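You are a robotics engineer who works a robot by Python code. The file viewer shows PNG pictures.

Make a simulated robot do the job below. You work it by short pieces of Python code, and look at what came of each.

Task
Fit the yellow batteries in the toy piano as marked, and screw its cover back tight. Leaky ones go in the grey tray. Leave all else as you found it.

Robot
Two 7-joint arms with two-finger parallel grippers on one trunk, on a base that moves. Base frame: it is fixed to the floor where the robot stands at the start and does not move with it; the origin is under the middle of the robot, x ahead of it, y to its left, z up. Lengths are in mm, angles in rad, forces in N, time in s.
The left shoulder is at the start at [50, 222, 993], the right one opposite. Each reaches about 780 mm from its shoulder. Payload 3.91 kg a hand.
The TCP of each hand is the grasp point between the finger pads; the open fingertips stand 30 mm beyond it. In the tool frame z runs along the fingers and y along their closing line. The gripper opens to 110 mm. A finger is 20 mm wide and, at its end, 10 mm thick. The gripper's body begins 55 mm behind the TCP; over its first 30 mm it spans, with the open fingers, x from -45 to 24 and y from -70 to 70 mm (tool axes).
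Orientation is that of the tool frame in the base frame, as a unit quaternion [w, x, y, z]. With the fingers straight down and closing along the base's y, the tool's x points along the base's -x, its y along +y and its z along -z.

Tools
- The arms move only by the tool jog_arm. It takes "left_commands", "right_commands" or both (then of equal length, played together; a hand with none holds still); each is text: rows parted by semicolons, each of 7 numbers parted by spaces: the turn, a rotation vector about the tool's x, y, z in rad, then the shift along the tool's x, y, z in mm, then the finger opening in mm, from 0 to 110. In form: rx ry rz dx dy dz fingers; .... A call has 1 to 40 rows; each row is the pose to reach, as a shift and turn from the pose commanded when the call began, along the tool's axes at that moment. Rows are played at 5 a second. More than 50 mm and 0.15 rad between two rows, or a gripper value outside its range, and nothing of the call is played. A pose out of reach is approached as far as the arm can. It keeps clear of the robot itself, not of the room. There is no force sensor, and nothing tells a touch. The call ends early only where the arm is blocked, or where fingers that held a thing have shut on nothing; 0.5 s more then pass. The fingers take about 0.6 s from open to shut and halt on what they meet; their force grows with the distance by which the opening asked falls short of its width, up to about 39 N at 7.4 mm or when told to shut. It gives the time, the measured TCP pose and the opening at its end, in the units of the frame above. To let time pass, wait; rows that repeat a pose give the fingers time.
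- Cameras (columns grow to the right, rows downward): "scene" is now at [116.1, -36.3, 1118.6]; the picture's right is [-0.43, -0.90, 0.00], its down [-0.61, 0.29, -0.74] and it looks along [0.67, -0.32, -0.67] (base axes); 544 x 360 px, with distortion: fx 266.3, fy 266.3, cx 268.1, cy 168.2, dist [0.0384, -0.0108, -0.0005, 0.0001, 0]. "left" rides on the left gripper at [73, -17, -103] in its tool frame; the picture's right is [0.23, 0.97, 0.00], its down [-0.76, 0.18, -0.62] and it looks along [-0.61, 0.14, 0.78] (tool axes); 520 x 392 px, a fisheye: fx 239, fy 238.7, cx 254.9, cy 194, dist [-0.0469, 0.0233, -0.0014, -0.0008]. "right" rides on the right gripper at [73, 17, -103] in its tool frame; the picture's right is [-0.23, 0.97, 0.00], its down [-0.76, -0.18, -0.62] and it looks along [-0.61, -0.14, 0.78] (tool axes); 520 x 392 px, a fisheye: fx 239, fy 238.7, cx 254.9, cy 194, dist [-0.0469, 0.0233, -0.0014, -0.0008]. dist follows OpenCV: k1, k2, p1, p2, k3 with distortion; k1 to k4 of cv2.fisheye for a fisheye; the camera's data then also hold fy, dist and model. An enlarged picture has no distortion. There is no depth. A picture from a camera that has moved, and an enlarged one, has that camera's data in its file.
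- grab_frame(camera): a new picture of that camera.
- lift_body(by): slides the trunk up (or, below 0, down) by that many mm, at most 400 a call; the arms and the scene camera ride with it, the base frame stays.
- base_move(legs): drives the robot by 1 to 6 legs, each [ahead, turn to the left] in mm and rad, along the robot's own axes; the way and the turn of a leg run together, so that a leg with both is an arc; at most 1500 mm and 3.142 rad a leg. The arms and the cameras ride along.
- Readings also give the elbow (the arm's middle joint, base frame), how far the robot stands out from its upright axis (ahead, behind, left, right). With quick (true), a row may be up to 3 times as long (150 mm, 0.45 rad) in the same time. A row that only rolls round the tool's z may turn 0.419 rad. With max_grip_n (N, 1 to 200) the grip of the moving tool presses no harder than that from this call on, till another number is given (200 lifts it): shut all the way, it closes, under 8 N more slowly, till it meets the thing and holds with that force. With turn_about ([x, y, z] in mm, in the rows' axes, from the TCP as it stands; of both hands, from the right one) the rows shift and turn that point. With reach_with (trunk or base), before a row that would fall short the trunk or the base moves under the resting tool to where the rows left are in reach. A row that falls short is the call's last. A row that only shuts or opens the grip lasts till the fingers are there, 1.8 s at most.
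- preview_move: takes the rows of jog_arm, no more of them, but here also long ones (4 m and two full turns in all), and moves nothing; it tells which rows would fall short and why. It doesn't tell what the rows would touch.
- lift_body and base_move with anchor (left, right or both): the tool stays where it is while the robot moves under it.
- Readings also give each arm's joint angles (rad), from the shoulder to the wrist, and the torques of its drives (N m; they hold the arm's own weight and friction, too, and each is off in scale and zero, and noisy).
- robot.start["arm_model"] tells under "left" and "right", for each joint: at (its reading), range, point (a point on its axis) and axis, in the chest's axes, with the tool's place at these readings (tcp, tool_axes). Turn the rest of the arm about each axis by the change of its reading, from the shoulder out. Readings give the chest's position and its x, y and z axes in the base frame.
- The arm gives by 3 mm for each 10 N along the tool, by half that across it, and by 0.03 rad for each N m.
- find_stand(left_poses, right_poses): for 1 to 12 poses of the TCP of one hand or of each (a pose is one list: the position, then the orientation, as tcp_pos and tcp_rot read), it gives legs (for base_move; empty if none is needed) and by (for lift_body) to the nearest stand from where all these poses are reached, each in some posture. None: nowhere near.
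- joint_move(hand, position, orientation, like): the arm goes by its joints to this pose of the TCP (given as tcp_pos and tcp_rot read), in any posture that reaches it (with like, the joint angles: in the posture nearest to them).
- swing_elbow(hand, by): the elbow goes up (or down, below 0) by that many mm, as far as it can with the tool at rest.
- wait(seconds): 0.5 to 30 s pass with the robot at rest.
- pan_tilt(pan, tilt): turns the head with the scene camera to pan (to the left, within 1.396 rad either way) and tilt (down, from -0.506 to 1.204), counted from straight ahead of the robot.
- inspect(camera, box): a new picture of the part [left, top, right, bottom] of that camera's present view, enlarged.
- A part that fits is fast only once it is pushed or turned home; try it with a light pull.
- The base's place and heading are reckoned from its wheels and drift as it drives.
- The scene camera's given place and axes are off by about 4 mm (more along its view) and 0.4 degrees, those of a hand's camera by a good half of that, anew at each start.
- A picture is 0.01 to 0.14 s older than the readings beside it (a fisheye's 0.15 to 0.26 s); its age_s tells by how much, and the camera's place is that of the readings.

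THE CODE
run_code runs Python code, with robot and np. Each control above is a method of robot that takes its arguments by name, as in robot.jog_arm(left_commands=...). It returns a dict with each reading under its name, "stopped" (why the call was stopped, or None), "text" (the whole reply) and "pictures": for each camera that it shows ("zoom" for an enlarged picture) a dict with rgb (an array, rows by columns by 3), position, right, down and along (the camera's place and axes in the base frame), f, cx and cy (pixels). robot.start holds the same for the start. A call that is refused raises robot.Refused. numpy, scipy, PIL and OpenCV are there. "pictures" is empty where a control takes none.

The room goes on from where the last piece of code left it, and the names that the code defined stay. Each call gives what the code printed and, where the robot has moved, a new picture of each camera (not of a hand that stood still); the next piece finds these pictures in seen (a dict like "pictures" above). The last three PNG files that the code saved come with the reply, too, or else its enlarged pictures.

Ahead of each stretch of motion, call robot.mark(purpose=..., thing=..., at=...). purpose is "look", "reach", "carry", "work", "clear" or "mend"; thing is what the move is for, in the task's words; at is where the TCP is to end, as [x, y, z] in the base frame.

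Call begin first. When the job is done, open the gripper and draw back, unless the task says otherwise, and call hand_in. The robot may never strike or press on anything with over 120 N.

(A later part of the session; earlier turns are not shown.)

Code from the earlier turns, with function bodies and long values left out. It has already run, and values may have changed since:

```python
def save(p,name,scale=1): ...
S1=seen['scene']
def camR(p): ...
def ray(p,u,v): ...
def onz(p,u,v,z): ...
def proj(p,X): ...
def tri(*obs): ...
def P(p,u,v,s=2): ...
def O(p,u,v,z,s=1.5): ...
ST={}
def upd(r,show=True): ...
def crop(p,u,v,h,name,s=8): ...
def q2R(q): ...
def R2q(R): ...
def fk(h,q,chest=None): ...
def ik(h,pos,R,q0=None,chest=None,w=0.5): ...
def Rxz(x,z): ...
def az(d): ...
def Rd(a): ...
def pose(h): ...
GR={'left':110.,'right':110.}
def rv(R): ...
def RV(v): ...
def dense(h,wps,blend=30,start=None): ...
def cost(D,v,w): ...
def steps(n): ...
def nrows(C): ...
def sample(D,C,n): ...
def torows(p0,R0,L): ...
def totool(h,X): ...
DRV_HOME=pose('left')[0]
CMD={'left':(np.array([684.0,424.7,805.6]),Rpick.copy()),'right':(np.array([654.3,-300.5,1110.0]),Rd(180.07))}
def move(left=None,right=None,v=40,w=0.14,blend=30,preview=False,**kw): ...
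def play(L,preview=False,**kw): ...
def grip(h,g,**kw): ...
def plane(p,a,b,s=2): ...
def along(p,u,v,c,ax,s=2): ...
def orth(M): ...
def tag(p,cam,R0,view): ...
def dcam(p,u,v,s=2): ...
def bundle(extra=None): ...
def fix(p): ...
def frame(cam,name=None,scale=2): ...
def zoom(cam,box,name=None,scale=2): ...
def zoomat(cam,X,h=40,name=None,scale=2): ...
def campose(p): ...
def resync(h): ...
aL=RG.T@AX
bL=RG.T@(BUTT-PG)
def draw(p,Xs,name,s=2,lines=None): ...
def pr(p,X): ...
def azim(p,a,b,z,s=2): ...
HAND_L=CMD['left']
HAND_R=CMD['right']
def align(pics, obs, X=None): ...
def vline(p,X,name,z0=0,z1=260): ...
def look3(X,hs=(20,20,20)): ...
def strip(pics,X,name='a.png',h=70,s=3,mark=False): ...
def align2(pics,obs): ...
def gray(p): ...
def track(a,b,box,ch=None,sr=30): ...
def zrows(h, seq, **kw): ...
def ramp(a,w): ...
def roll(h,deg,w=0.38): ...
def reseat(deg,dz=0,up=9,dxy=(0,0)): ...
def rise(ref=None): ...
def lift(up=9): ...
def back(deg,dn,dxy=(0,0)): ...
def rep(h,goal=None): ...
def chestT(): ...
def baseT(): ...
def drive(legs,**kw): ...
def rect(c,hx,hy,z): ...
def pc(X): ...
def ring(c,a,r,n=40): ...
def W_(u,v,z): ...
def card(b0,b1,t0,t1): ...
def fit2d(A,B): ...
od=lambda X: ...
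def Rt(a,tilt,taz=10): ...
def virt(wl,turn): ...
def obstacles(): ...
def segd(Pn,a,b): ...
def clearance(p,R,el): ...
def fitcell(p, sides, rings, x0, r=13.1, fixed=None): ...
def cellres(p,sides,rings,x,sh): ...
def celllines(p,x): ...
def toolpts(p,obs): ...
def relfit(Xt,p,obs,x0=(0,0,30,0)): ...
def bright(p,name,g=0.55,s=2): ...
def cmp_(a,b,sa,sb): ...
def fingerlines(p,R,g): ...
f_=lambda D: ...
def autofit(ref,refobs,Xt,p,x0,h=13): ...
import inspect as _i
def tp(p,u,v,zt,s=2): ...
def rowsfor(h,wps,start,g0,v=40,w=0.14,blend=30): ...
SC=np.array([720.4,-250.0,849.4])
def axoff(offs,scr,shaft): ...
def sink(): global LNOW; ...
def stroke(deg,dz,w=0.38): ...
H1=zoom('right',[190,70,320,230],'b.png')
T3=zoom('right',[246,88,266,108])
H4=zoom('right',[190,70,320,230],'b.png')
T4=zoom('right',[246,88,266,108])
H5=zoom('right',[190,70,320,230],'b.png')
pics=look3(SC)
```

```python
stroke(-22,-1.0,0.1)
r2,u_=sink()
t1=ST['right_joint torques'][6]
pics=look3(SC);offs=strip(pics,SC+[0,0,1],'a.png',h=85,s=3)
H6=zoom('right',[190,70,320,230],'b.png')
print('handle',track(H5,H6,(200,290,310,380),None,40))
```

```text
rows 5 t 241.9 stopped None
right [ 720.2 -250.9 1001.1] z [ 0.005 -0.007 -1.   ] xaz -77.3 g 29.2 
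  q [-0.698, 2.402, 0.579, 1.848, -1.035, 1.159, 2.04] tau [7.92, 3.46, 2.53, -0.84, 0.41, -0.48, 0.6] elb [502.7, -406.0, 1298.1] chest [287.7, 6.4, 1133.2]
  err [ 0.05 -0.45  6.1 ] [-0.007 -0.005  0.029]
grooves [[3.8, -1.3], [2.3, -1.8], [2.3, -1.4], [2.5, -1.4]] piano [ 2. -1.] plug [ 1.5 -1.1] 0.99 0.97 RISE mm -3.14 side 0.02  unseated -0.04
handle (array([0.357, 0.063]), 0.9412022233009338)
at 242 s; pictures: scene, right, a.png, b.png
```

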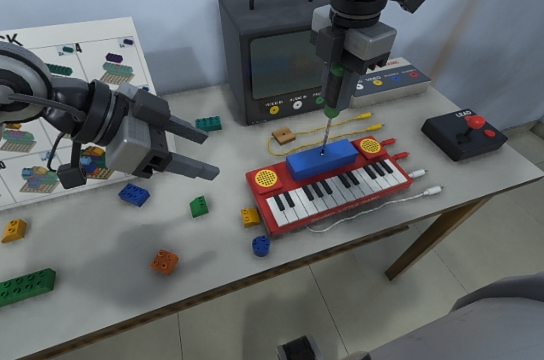

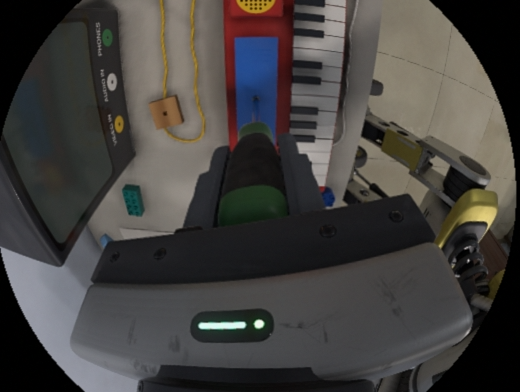

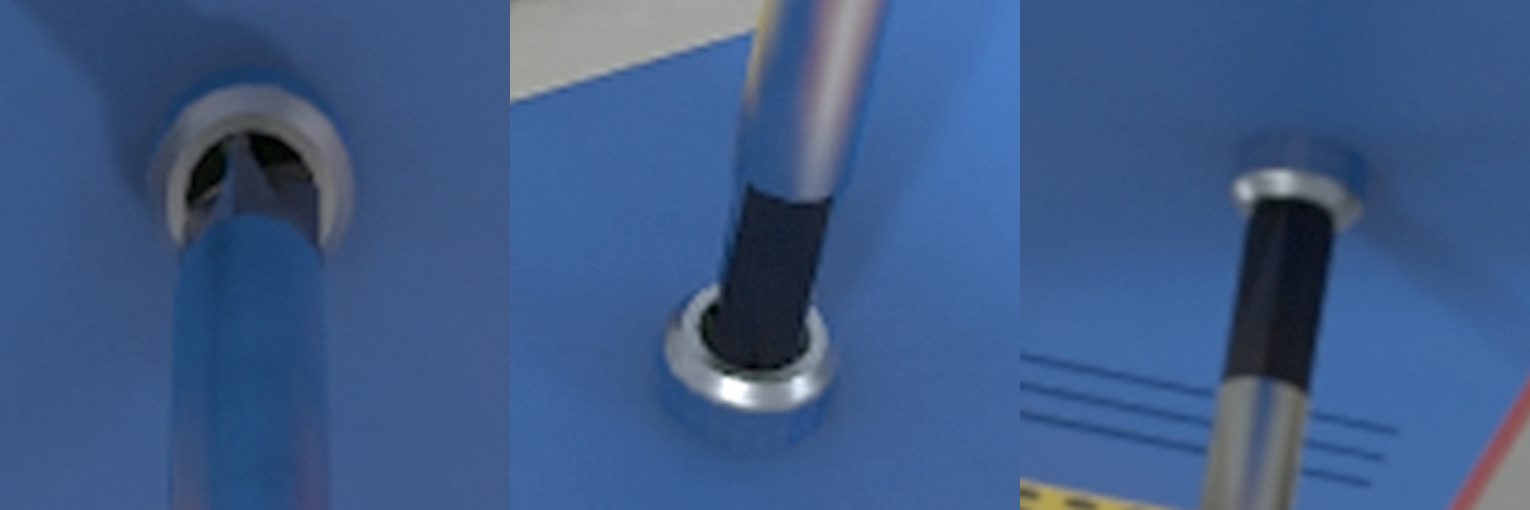

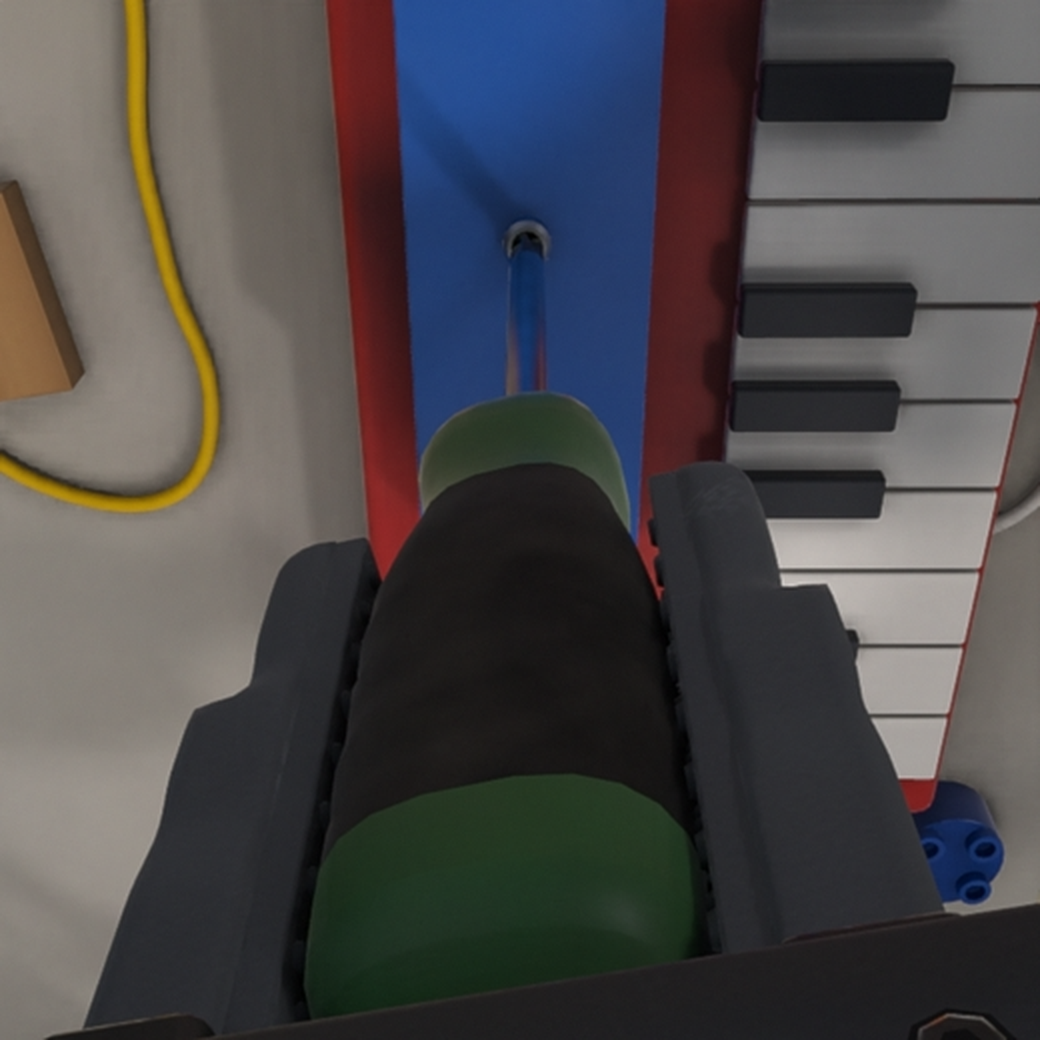

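```python
stroke(-17,0,0.085)
r2,u_=sink()
pics=look3(SC);offs=strip(pics,SC+[0,0,1],'a.png',h=85,s=3)
H7=zoom('right',[190,70,320,230],'b.png')
print('handle',track(H6,H7,(200,290,310,380),None,40))
```

```text
rows 5 t 243.3 stopped None
right [ 719.1 -250.4 1001.5] z [ 0.004 -0.007 -1.   ] xaz -94.3 g 29.2 
  q [-0.716, 2.388, 0.607, 1.843, -1.051, 1.18, 2.342] tau [7.09, 3.11, 2.8, -1.22, 0.47, -0.17, 0.76] elb [506.2, -405.6, 1292.1] chest [287.8, 6.4, 1132.8]
  err [-1.05  0.05  6.5 ] [-0.007 -0.004  0.03 ]
grooves [[3.6, -1.3], [2.3, -1.7], [1.5, -1.6], [1.5, -1.7]] piano [ 1.5 -1.1] plug [ 1.  -1.3] 0.98 0.98 RISE mm -3.15 side -0.01  unseated -0.02
handle (array([-1.042,  0.391]), 0.9607284665107727)
at 243 s; pictures: scene, right, a.png, b.png
```

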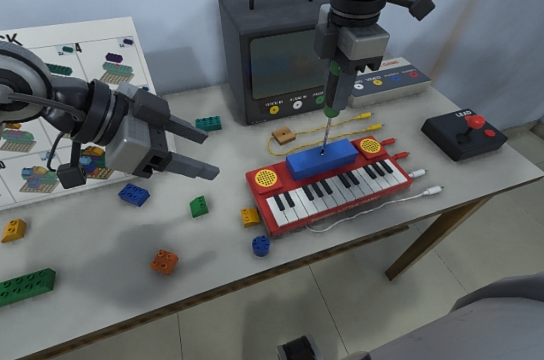

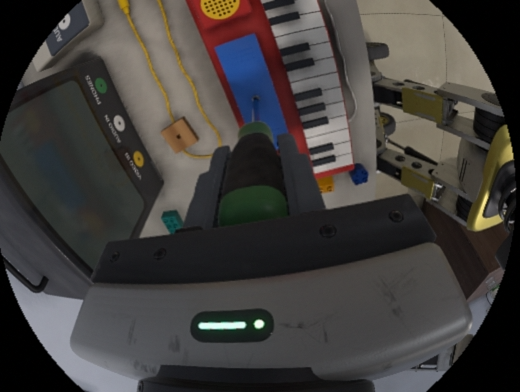

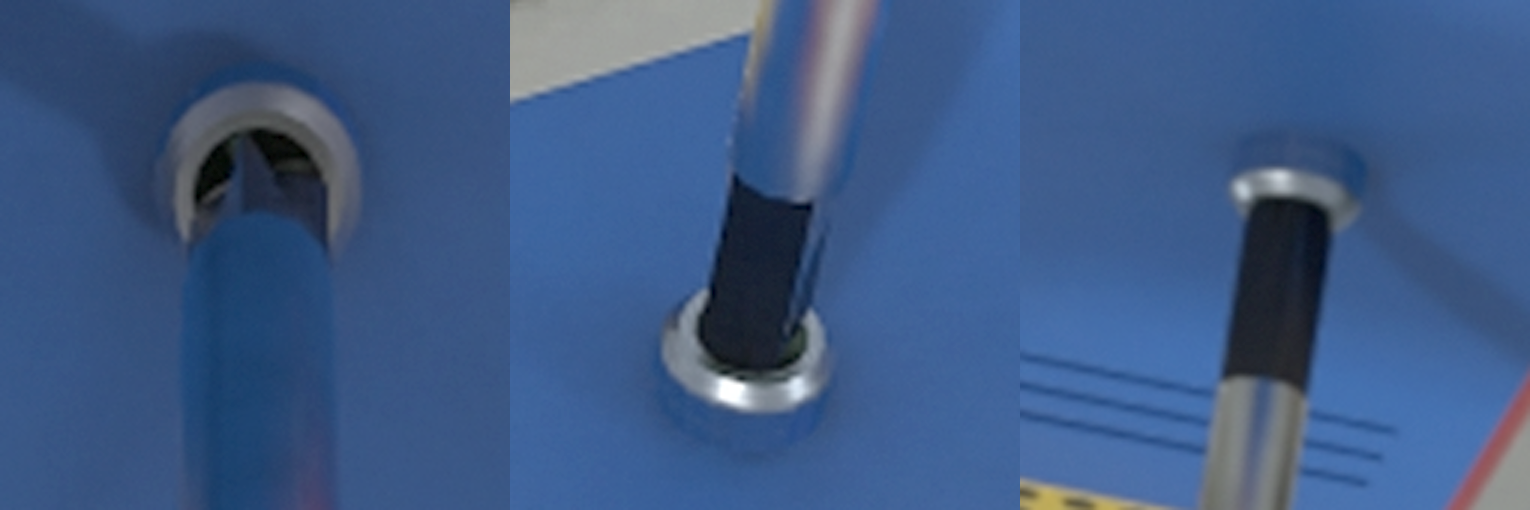

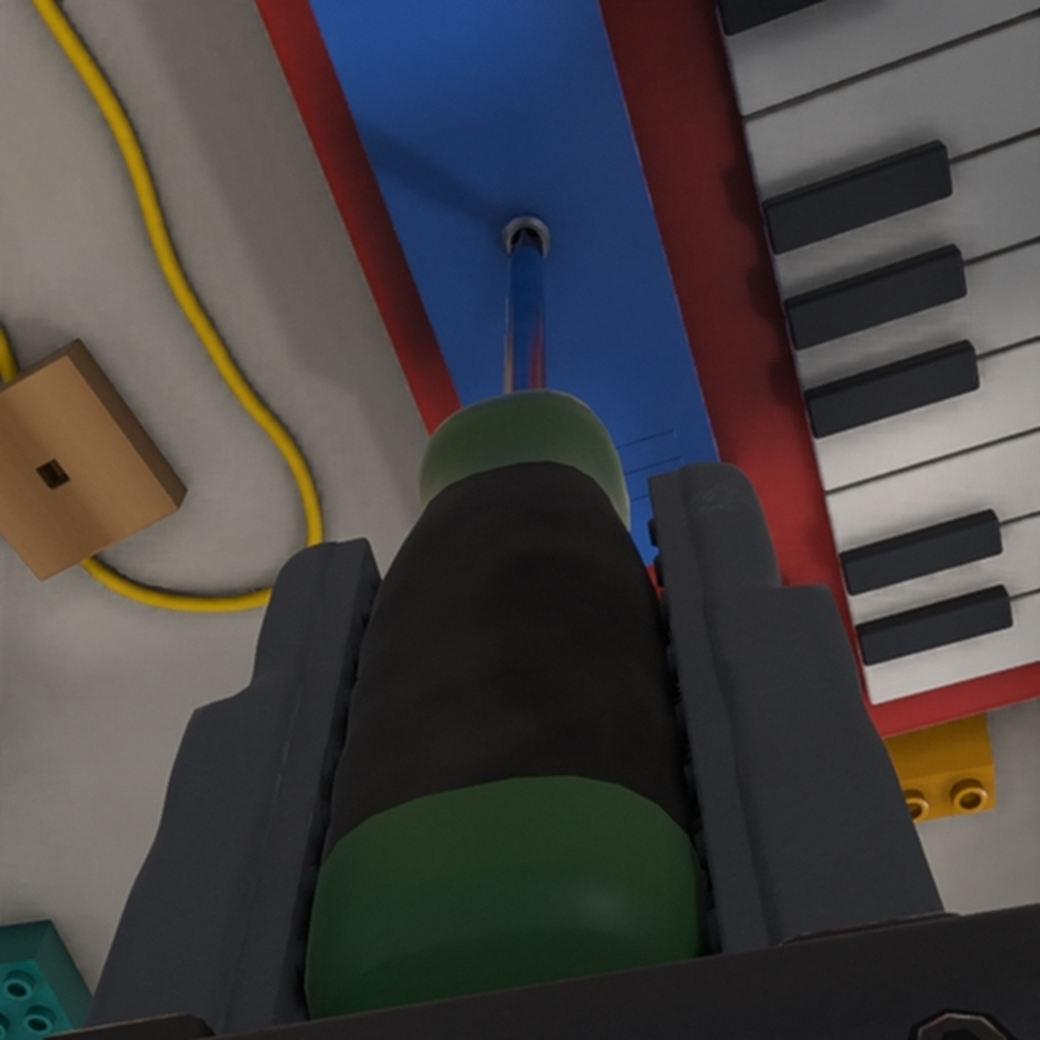

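```python
print(aL,bL,CMD['left'],pose('left'),GR)
pl=(pose('left')[0]+campose(frame('left'))[0]+CMD['left'][0])/3;Rl=orth(pose('left')[1]+CMD['left'][1])
dR=Rl@HAND_L[1].T
PRN=pl+dR@(HAND_R[0]-HAND_L[0]);RRN=dR@HAND_R[1];PRE=PRN+dR@np.array([0,-65,22]);print(PRN,PRE,RRN)
print('right tcp in left',Rl.T@(PRN-pl),'axis',Rl.T@RRN[:,2])
p0,R0=CMD['right'];R1=RV([0,0,np.radians(4)])@R0
L=[(p0+[0,0,2],R1,0),(p0+[0,0,9],R1,0),(p0+[0,0,18],R1,0)]
L+=list(rowsfor('right',[(p0+[-3,3,36],R1),([PRE[0],PRE[1]-45,PRE[2]+15],RV([-0.1,0,0])@RRN),(PRE,RRN)],(p0+[0,0,18],R1),0,blend=25))
for p,R,g in L:
    tip=p+R[:,2]*156;pts=np.array([p+R[:,2]*s for s in range(-50,157,5)]);q=(pts-pl)@Rl
    dm=min(np.linalg.norm(q-np.clip(q,[-12,a,-60],[12,b_,30]),axis=1).min() for a,b_ in((33,48),(-48,-33)))
    print(p.round(),tip.round(),round(dm))
play({'right':L},preview=True);
```

```text
[0.995 0.    0.102] [-57.696  -0.007   2.067] (array([685.706,  -5.637, 976.262]), array([[-0.004,  1.   ,  0.006],
       [ 0.706,  0.007, -0.708],
       [-0.708,  0.002, -0.706]])) (array([686.6,  -5.7, 976.8]), array([[-0.003,  1.   ,  0.009],
       [ 0.705,  0.008, -0.709],
       [-0.709,  0.004, -0.705]])) {'left': 66.0, 'right': 0.0}
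[685.535 -17.142 982.156] [ 685.952  -82.1   1004.277] [[ 1.     0.008 -0.002]
 [ 0.007 -0.769  0.639]
 [ 0.003 -0.639 -0.769]]
right tcp in left [-11.732  -0.001   4.783] axis [0.996 0.    0.09 ]
[ 720. -250.  997.] [ 720. -250.  841.] 216
[ 720. -250. 1004.] [ 720. -250.  848.] 216
[ 720. -250. 1013.] [ 720. -250.  857.] 216
[ 717. -246. 1027.] [ 718. -245.  871.] 211
[ 715. -238. 1030.] [ 720. -233.  874.] 201
[ 712. -229. 1029.] [ 722. -217.  874.] 189
[ 710. -220. 1028.] [ 724. -201.  874.] 176
[ 708. -211. 1027.] [ 724. -184.  875.] 163
[ 705. -201. 1027.] [ 724. -168.  875.] 149
[ 703. -192. 1026.] [ 722. -151.  876.] 135
[ 700. -183. 1025.] [ 720. -134.  878.] 121
[ 698. -174. 1024.] [ 716. -117.  880.] 108
[ 696. -164. 1023.] [ 712. -101.  881.] 95
[ 693. -155. 1022.] [707. -85. 883.] 83
[ 691. -146. 1021.] [701. -69. 886.] 72
[ 688. -136. 1020.] [693. -54. 888.] 63
[ 686. -123. 1017.] [686. -36. 888.] 54
[ 686.  -96. 1009.] [686.  -0. 886.] 39
[ 686.  -82. 1004.] [686.  18. 884.] 35
19 rows; every row is in reach
at 243 s; pictures: scene
```

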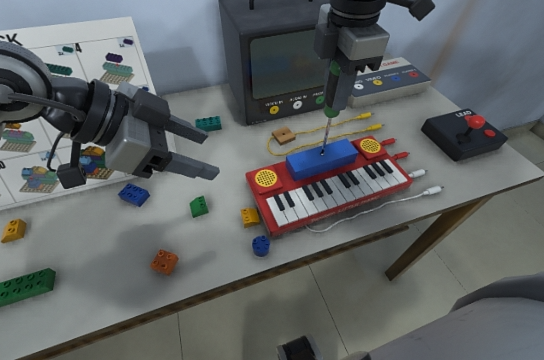

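```python
robot.mark(purpose="carry",thing="screwdriver (back to the left hand, to be laid where it was)",at=list(PRN))
play({'right':L})
za=zoomat('scene',SC,42,'a.png')
zb=zoom('left',[130,60,390,260],'b.png')
zc=zoomat('scene',pl+[0,-30,0],90,'c.png')
```

```text
rows 19 t 247.6 stopped None
right [ 685.4  -83.3 1004.8] z [-0.002  0.643 -0.766] xaz 0.5 g 29.2 
  q [-0.958, 2.306, 0.876, 2.018, -0.71, 0.693, 0.642] tau [12.26, 1.75, 6.51, -1.17, 0.41, -0.29, -0.05] elb [524.2, -422.5, 1243.4] chest [289.0, 6.1, 1133.0]
  err [-0.552 -1.2    0.523] [ 0.005 -0.002  0.001]
at 248 s; pictures: scene, right, a.png, b.png, c.png
```

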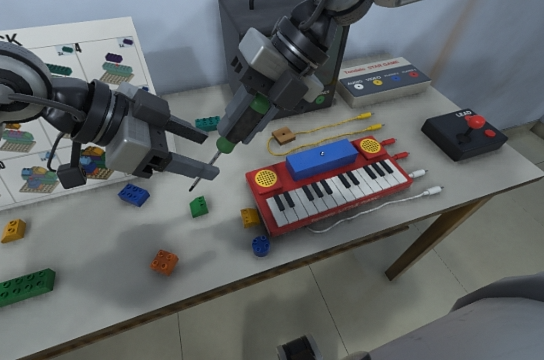

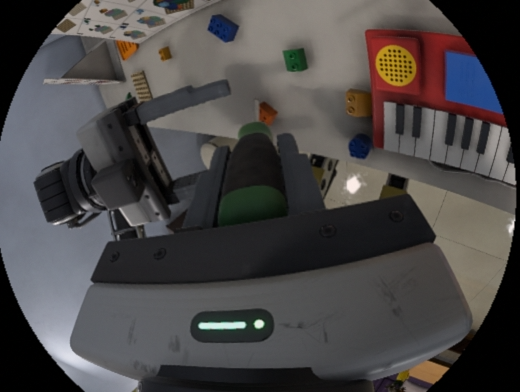

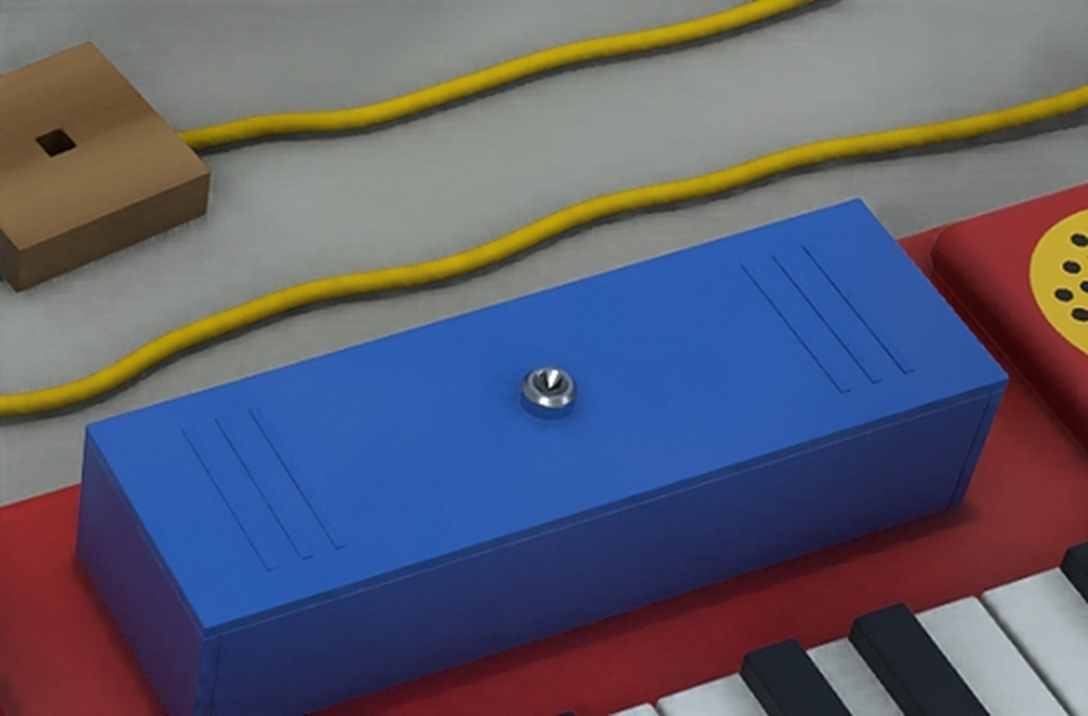

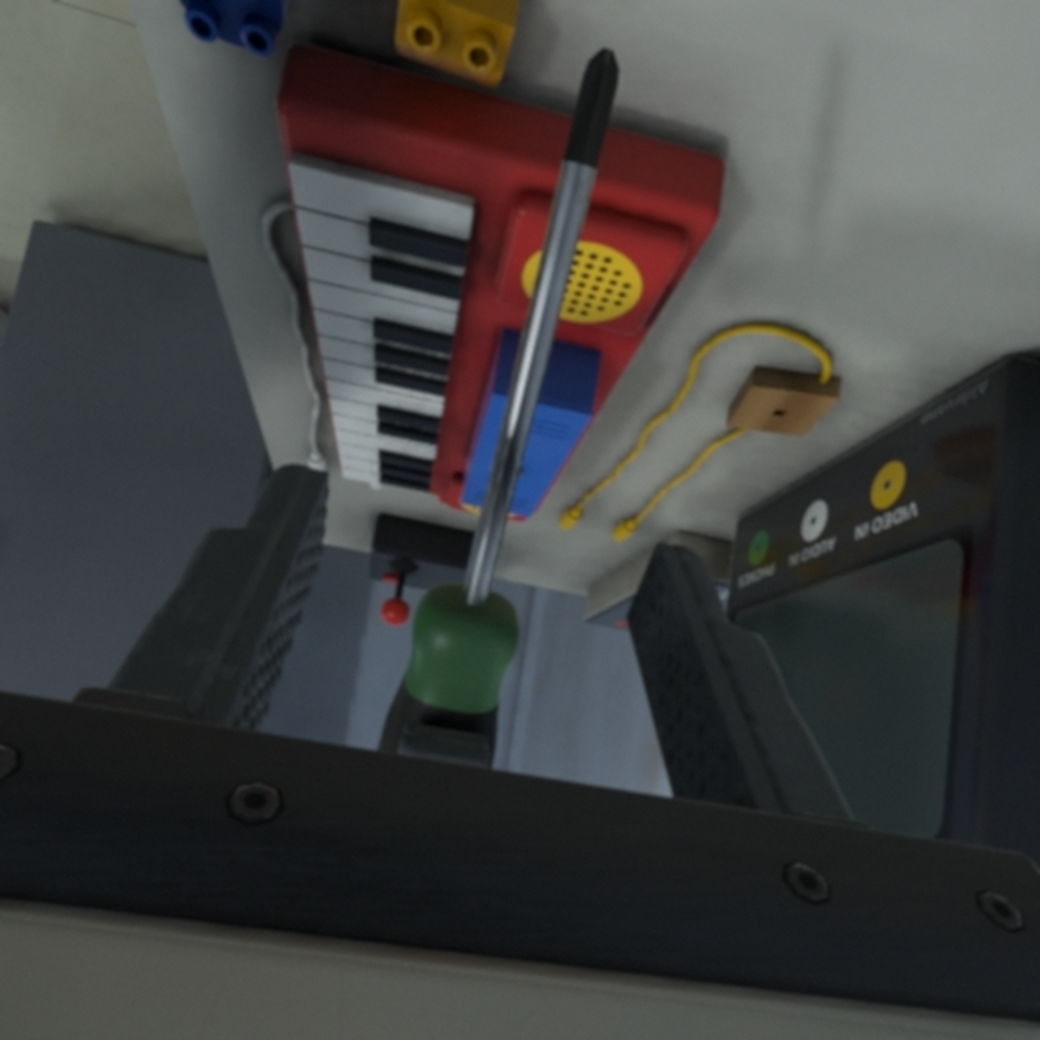

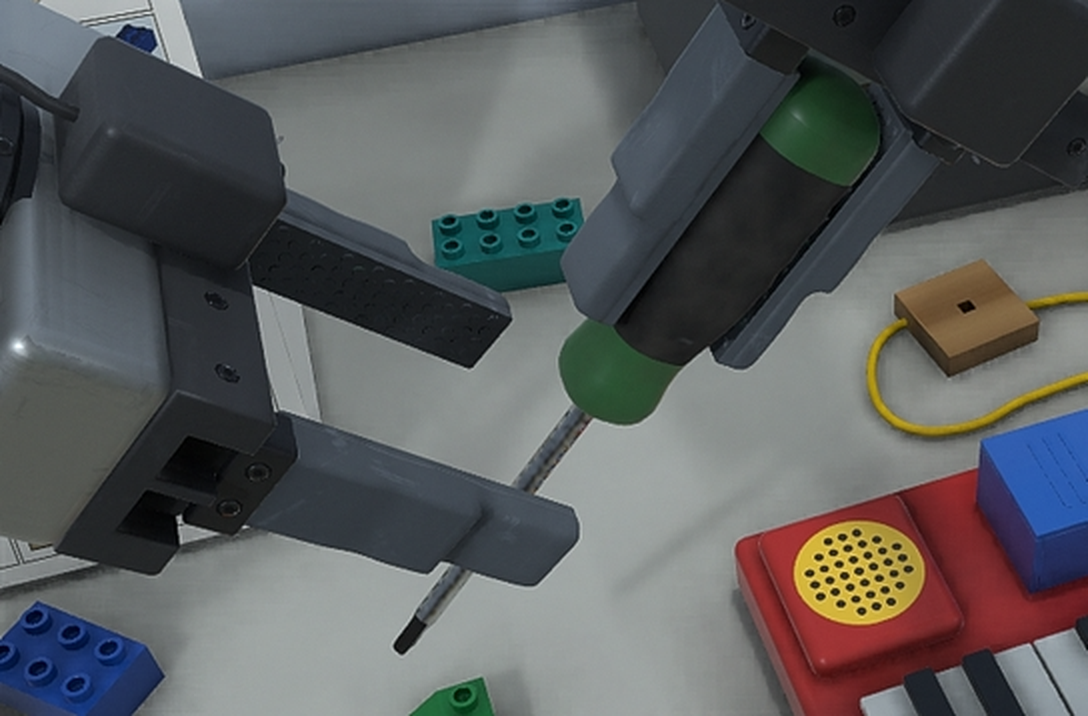

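```python
pt,Rc=campose(zb)
for a,b_ in(((608,50),(399,651)),):
    X,e=tri(P(zb,*a),P(zc,*b_));print(X,e,Rc.T@(X-pt))
pr,Rr=pose('right')
for s,uv in((62,(478,597)),(156,(608,50))):
    q=Rl.T@(pr+Rr[:,2]*s-pl);print(q,tp(zb,*uv,q[2]))
```

```text
[685.482  18.769 885.092] [1.47, 1.47] [83.124  0.647 48.626]
[-12.694  -0.508  40.97 ] [-18.68    2.609  40.97 ]
[80.961 -0.43  49.013] [82.144  1.767 49.013]
at 248 s; pictures: none, as the robot has not moved
```

```python
PRN2=PRN+[-1.0,0,0]
move(right=[(PRN2,RRN)],v=20)
robot.mark(purpose="reach",thing="screwdriver (left hand takes it)",at=list(CMD['left'][0]))
grip('left',0)
zb=zoom('left',[130,0,390,260],'b.png')
zc=zoomat('scene',pl+[0,-10,0],90,'c.png')
print(ST['left_grip_width'],ST['right_grip_width'])
```

```text
rows 5 t 249.1 stopped None
right [685.5 -17.9 981.5] z [-0.003  0.641 -0.767] xaz 0.4 g 29.2 
  q [-1.019, 2.536, 0.881, 1.988, -0.705, 0.508, 0.74] tau [12.44, 0.33, 6.02, -1.2, 0.24, -0.41, -0.04] elb [563.9, -368.0, 1256.0] chest [289.0, 6.2, 1133.0]
  err [ 0.965 -0.758 -0.656] [0.003 0.001 0.   ]
rows 1 t 249.6 stopped None
left [684.   -5.4 976.7] z [ 0.009 -0.709 -0.705] xaz 90.2 g 31.8 
  q [1.03, 0.546, -1.004, 1.946, -1.649, 1.222, 2.77] tau [12.54, 0.18, 5.64, 2.26, 0.3, -0.7, -0.08] elb [565.0, 371.9, 1009.1] chest [289.0, 6.3, 1133.0]
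  err [-1.706  0.237  0.438] [-0.002 -0.002  0.001]
31.8 29.2
at 250 s; pictures: scene, right, left, b.png, c.png
```

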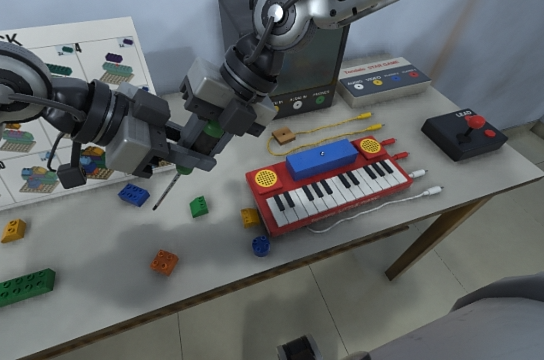

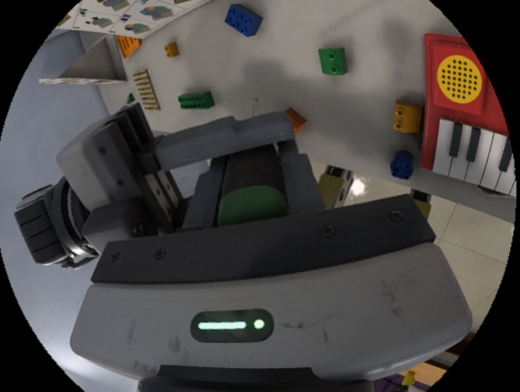

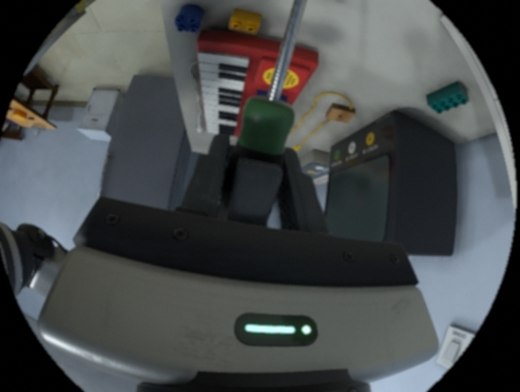

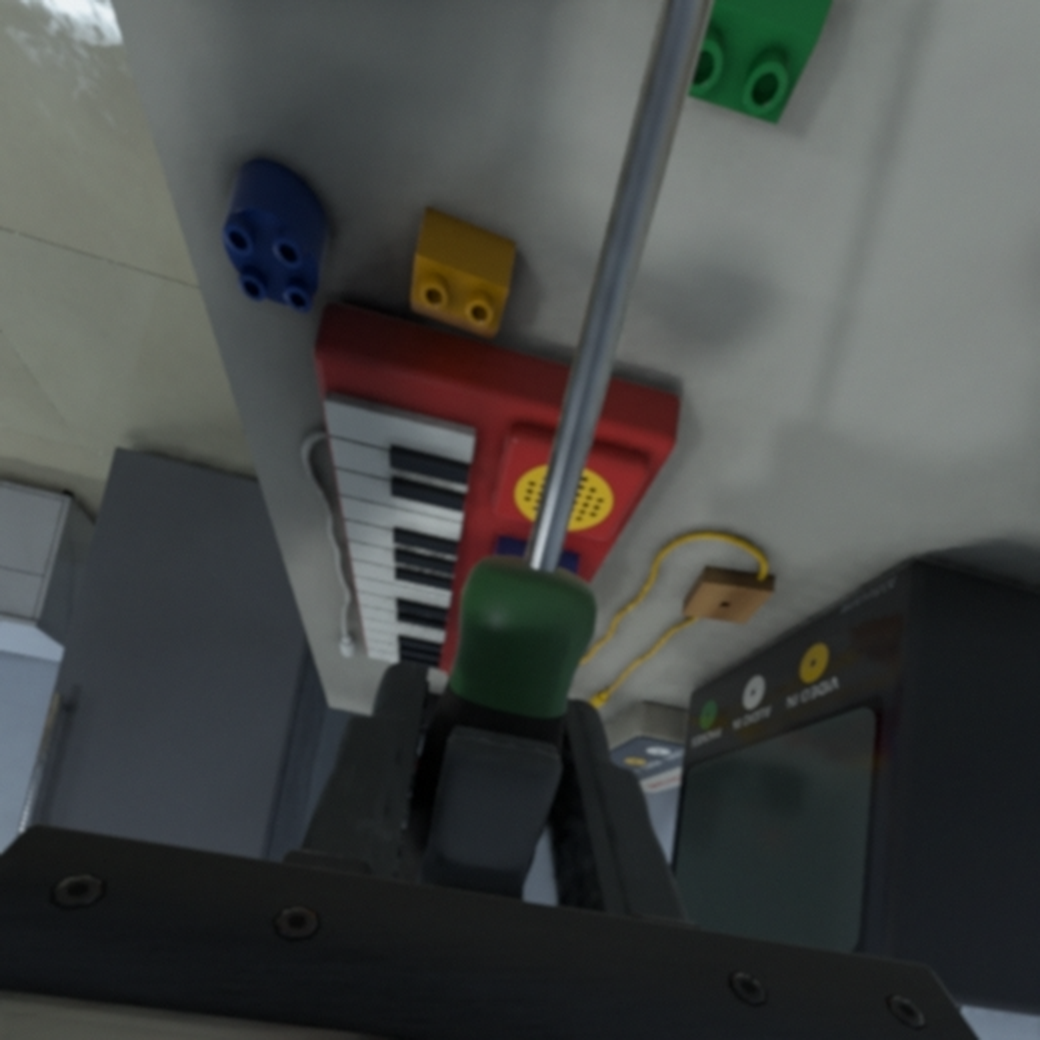

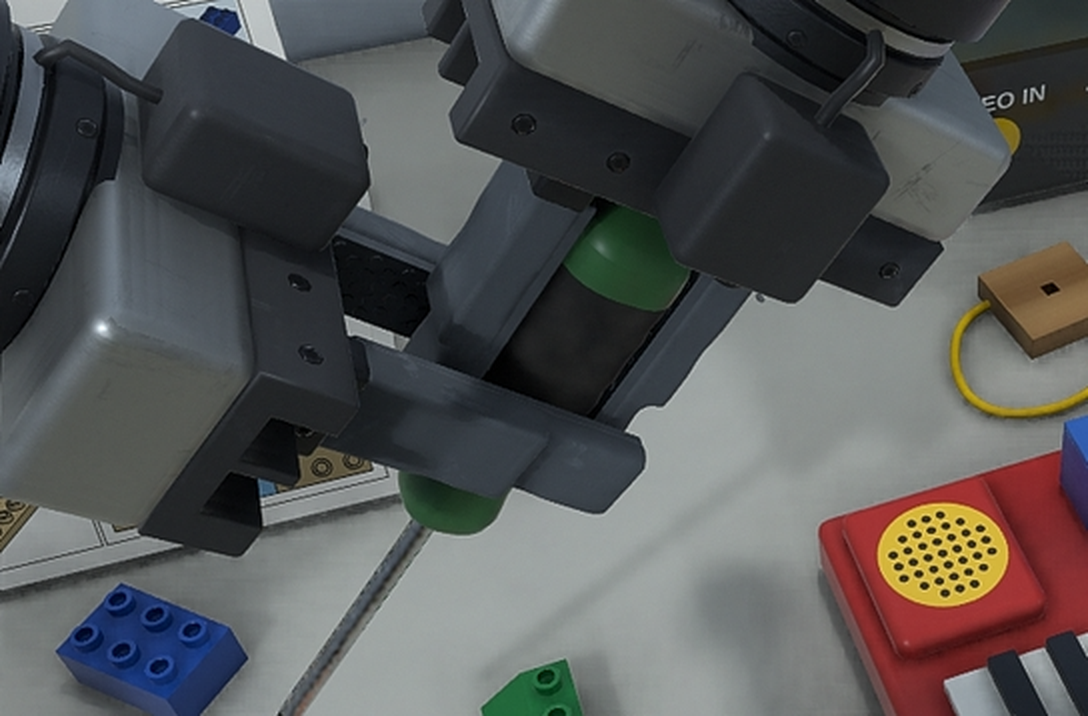

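```python
PEND=PRN2-RRN[:,2]*110+[-40,-70,10]
robot.mark(purpose="clear",thing="screwdriver (right hand lets go)",at=list(PEND))
L=[(PRN2,RRN,46)]+list(rowsfor('right',[(PRN2-RRN[:,2]*110,RRN,46),(PEND,RRN,60)],(PRN2,RRN),46,v=30,blend=22))
play({'right':L})
zb2=zoom('left',[130,0,390,260],'b.png')
zc2=zoomat('scene',pl+[0,20,-30],110,'c.png')
print(ST['left_grip_width'],DRV_HOME)
```

```text
rows 9 t 252.4 stopped None
right [ 644.2 -157.2 1077.2] z [-0.002  0.64  -0.769] xaz 0.6 g 61.2 
  q [-0.661, 1.99, 0.845, 2.115, -0.695, 1.031, 0.661] tau [8.12, 5.47, 5.68, -1.39, 0.41, -0.31, -0.05] elb [438.0, -479.3, 1236.7] chest [289.0, 6.3, 1133.2]
  err [-0.579  0.221  0.423] [ 0.001 -0.003  0.003]
31.3 [684.5 423.3 811.1]
at 252 s; pictures: scene, right, b.png, c.png
```

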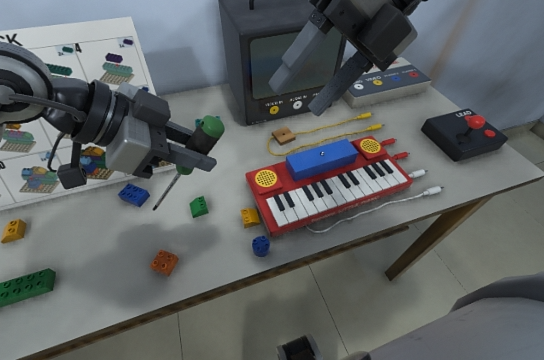

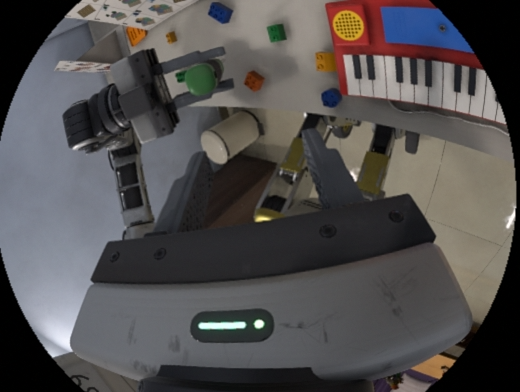

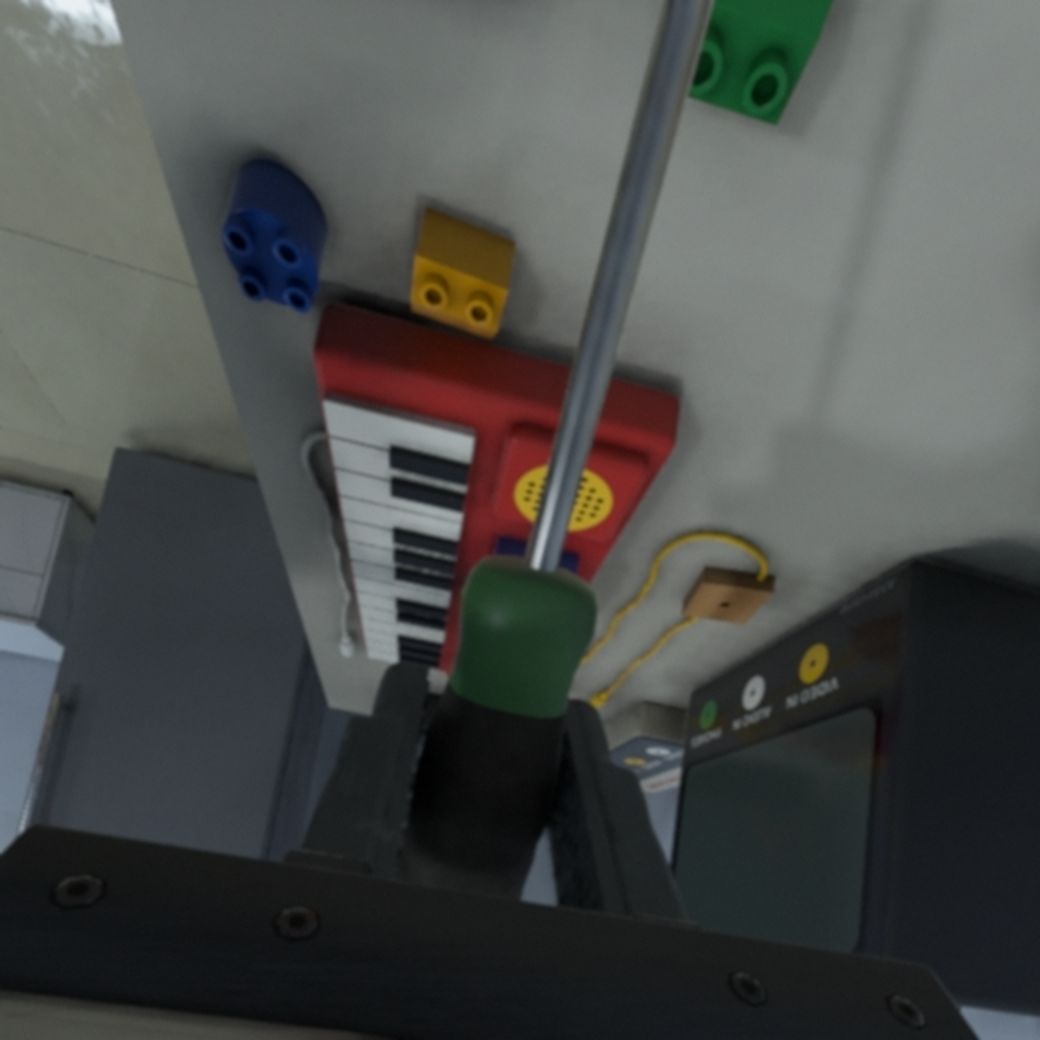

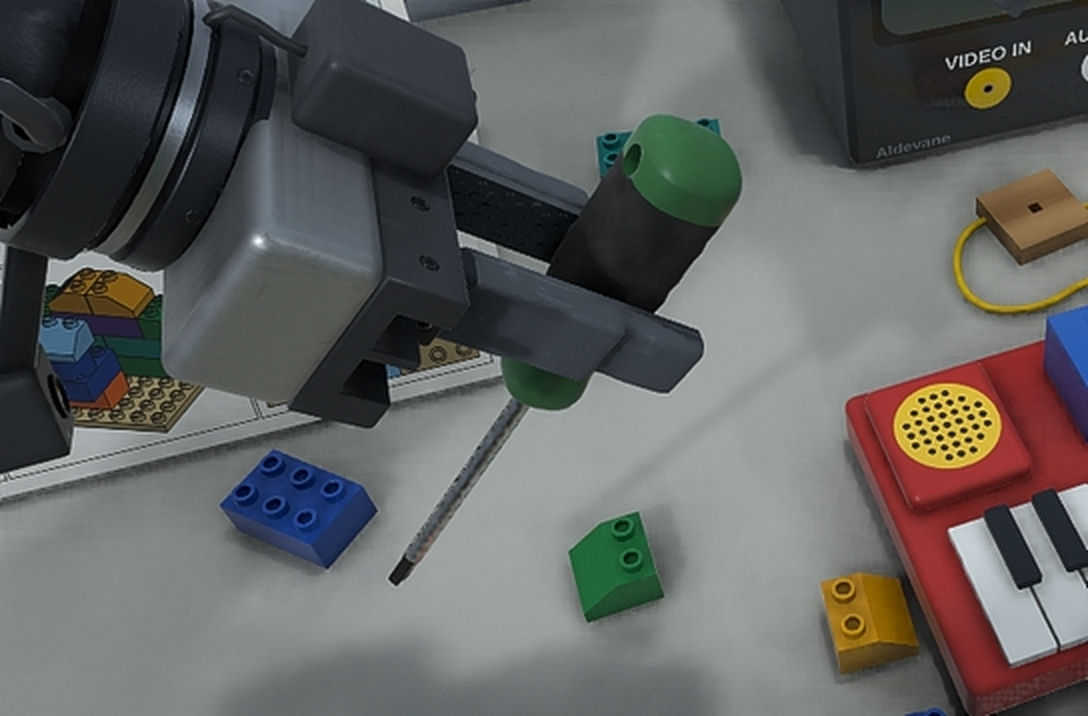

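```python
RH_=Rd(-14.4)@RV([0,-np.radians(3.3),0]);print(RH_)
PH_=np.array([597,447,0])+57.7*np.array([np.cos(np.radians(-14.4)),np.sin(np.radians(-14.4)),0])+[-2,0,812]
W=[(PH_+[5,-45,95],RV([0,0,0.15])@RH_,0),(PH_+[0,0,40],RH_,0)]
q=np.array(ST['left_joint angles'])
D=dense('left',W,40,CMD['left'])
for p,R,g in D[::45]+[D[-1]]:
    q,e,el=ik('left',p,R,q);print(p.round(),(p+R@[146,0,19]).round(),q.round(2),round(e,1),el.round(),clearance(p,R,el))
move(left=W,preview=True,blend=40,v=34,w=0.12)
save(S1,'a.png',2);save(Z1_1,'b.png',2)
```

```text
[[ 0.967 -0.249 -0.056]
 [-0.248 -0.969  0.014]
 [-0.058  0.    -0.998]]
[686.  -6. 976.] [685.  84. 859.] [ 1.03  0.55 -1.    1.95 -1.65  1.22  2.77] 0.0 [ 566.  371. 1007.] {'fore': 298, 'wrist': 275, 'hand': 193, 'xmax': 745}
[683.  30. 970.] [702. 124. 858.] [ 1.03  0.62 -0.98  1.94 -1.55  1.3   2.54] 0.0 [ 556.  391. 1013.] {'fore': 290, 'wrist': 270, 'hand': 187, 'xmax': 752}
[680.  65. 964.] [719. 160. 858.] [ 1.03  0.69 -0.96  1.93 -1.47  1.38  2.33] 0.0 [ 546.  408. 1018.] {'fore': 284, 'wrist': 265, 'hand': 187, 'xmax': 757}
[678. 100. 958.] [735. 193. 859.] [ 1.03  0.76 -0.95  1.91 -1.42  1.47  2.12] 0.0 [ 535.  423. 1025.] {'fore': 280, 'wrist': 262, 'hand': 188, 'xmax': 760}
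[675. 135. 951.] [751. 224. 861.] [ 1.03  0.82 -0.94  1.9  -1.4   1.55  1.92] 0.0 [ 525.  437. 1032.] {'fore': 277, 'wrist': 260, 'hand': 179, 'xmax': 759}
[672. 170. 945.] [765. 251. 864.] [ 1.03  0.88 -0.94  1.9  -1.4   1.62  1.72] 0.0 [ 513.  450. 1039.] {'fore': 276, 'wrist': 258, 'hand': 171, 'xmax': 763}
[670. 205. 939.] [777. 276. 867.] [ 1.03  0.94 -0.95  1.89 -1.41  1.68  1.52] 0.0 [ 501.  462. 1046.] {'fore': 276, 'wrist': 258, 'hand': 165, 'xmax': 772}
[667. 241. 933.] [787. 298. 870.] [ 1.02  1.01 -0.95  1.89 -1.45  1.73  1.32] 0.0 [ 487.  474. 1053.] {'fore': 278, 'wrist': 259, 'hand': 161, 'xmax': 777}
[664. 276. 927.] [795. 318. 873.] [ 1.01  1.08 -0.96  1.9  -1.49  1.75  1.11] 0.0 [ 471.  485. 1061.] {'fore': 282, 'wrist': 261, 'hand': 160, 'xmax': 779}
[662. 311. 920.] [800. 337. 876.] [ 1.    1.16 -0.96  1.91 -1.55  1.75  0.9 ] 0.0 [ 453.  496. 1070.] {'fore': 287, 'wrist': 264, 'hand': 161, 'xmax': 777}
[659. 346. 914.] [802. 354. 878.] [ 0.98  1.24 -0.97  1.92 -1.61  1.72  0.68] 0.0 [ 434.  506. 1080.] {'fore': 294, 'wrist': 268, 'hand': 164, 'xmax': 772}
[656. 380. 904.] [800. 369. 875.] [ 0.95  1.32 -0.99  1.92 -1.68  1.65  0.47] 0.0 [ 413.  514. 1090.] {'fore': 300, 'wrist': 271, 'hand': 165, 'xmax': 765}
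[653. 411. 879.] [796. 385. 851.] [ 0.89  1.37 -1.02  1.87 -1.71  1.55  0.28] 0.0 [ 398.  518. 1094.] {'fore': 291, 'wrist': 261, 'hand': 154, 'xmax': 763}
[651. 433. 852.] [791. 397. 825.] [ 0.84  1.39 -1.05  1.81 -1.73  1.46  0.14] 0.0 [ 392.  519. 1094.] {'fore': 280, 'wrist': 250, 'hand': 142, 'xmax': 762}
19 rows; every row is in reach
at 252 s; pictures: scene, a.png, b.png
```

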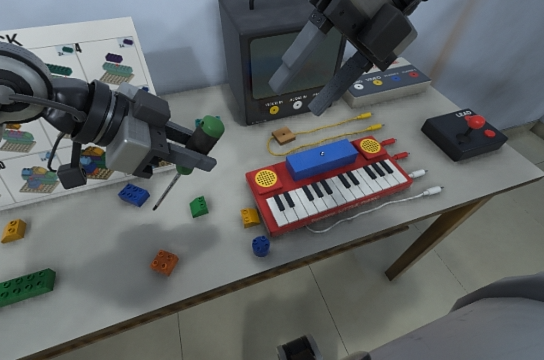

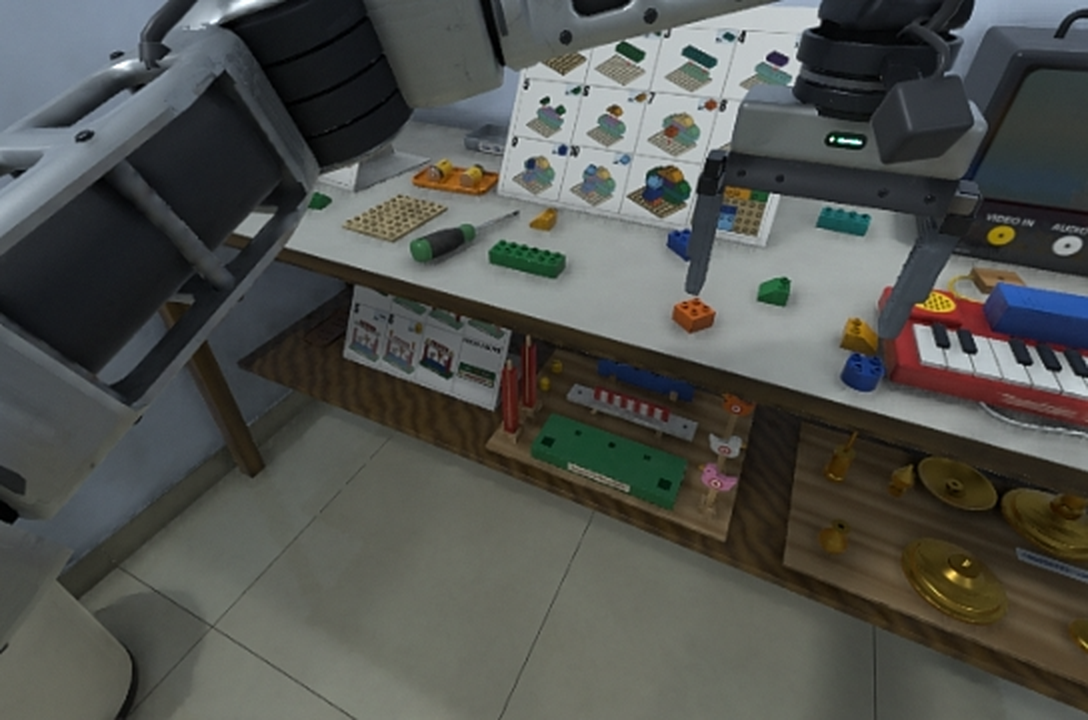

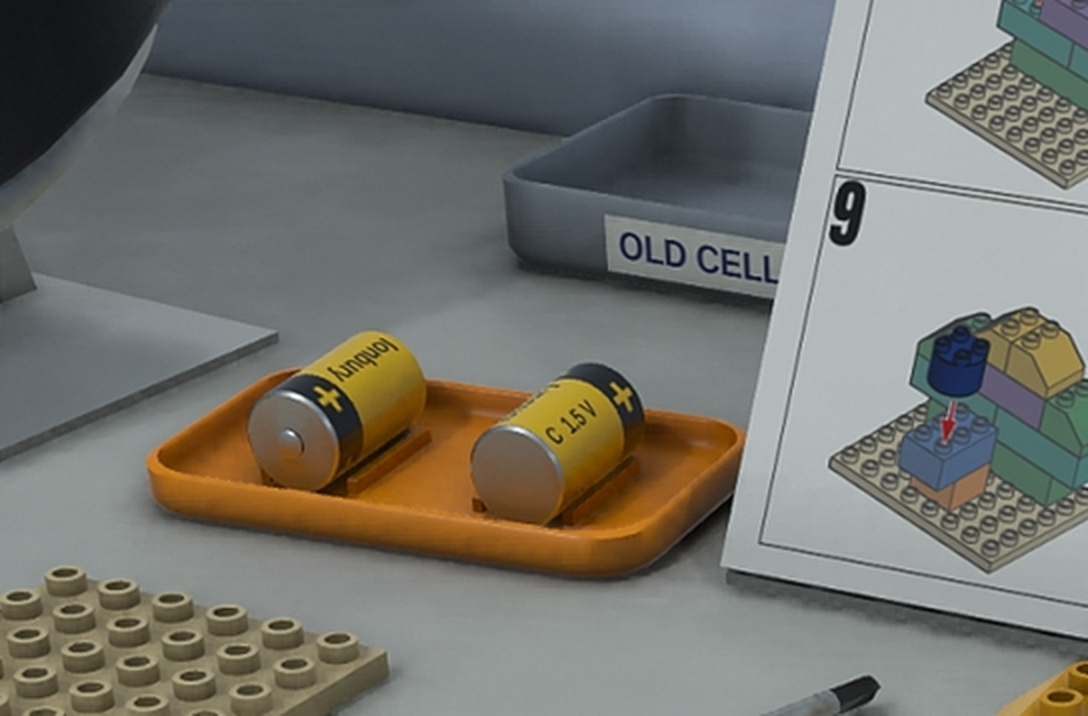

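```python
robot.mark(purpose="carry",thing="screwdriver (back to its place)",at=list(PH_))
move(left=W,blend=40,v=34,w=0.12)
Fa=frame('left')
a_=np.array([np.cos(np.radians(-14.4)),np.sin(np.radians(-14.4)),0])
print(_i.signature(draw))
save(Fa,'a.png',2)
Fb=zoom('left',[100,0,420,220],'b.png')
print(campose(Fa)[0],pose('left')[0])
```

```text
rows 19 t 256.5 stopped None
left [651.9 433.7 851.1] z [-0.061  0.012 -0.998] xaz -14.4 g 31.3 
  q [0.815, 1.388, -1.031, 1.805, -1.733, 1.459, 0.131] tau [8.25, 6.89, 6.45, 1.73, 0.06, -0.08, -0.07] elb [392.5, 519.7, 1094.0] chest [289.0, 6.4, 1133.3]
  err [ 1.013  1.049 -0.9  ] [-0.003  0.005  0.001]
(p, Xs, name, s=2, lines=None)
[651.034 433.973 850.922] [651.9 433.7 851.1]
at 257 s; pictures: scene, left, a.png, b.png
```

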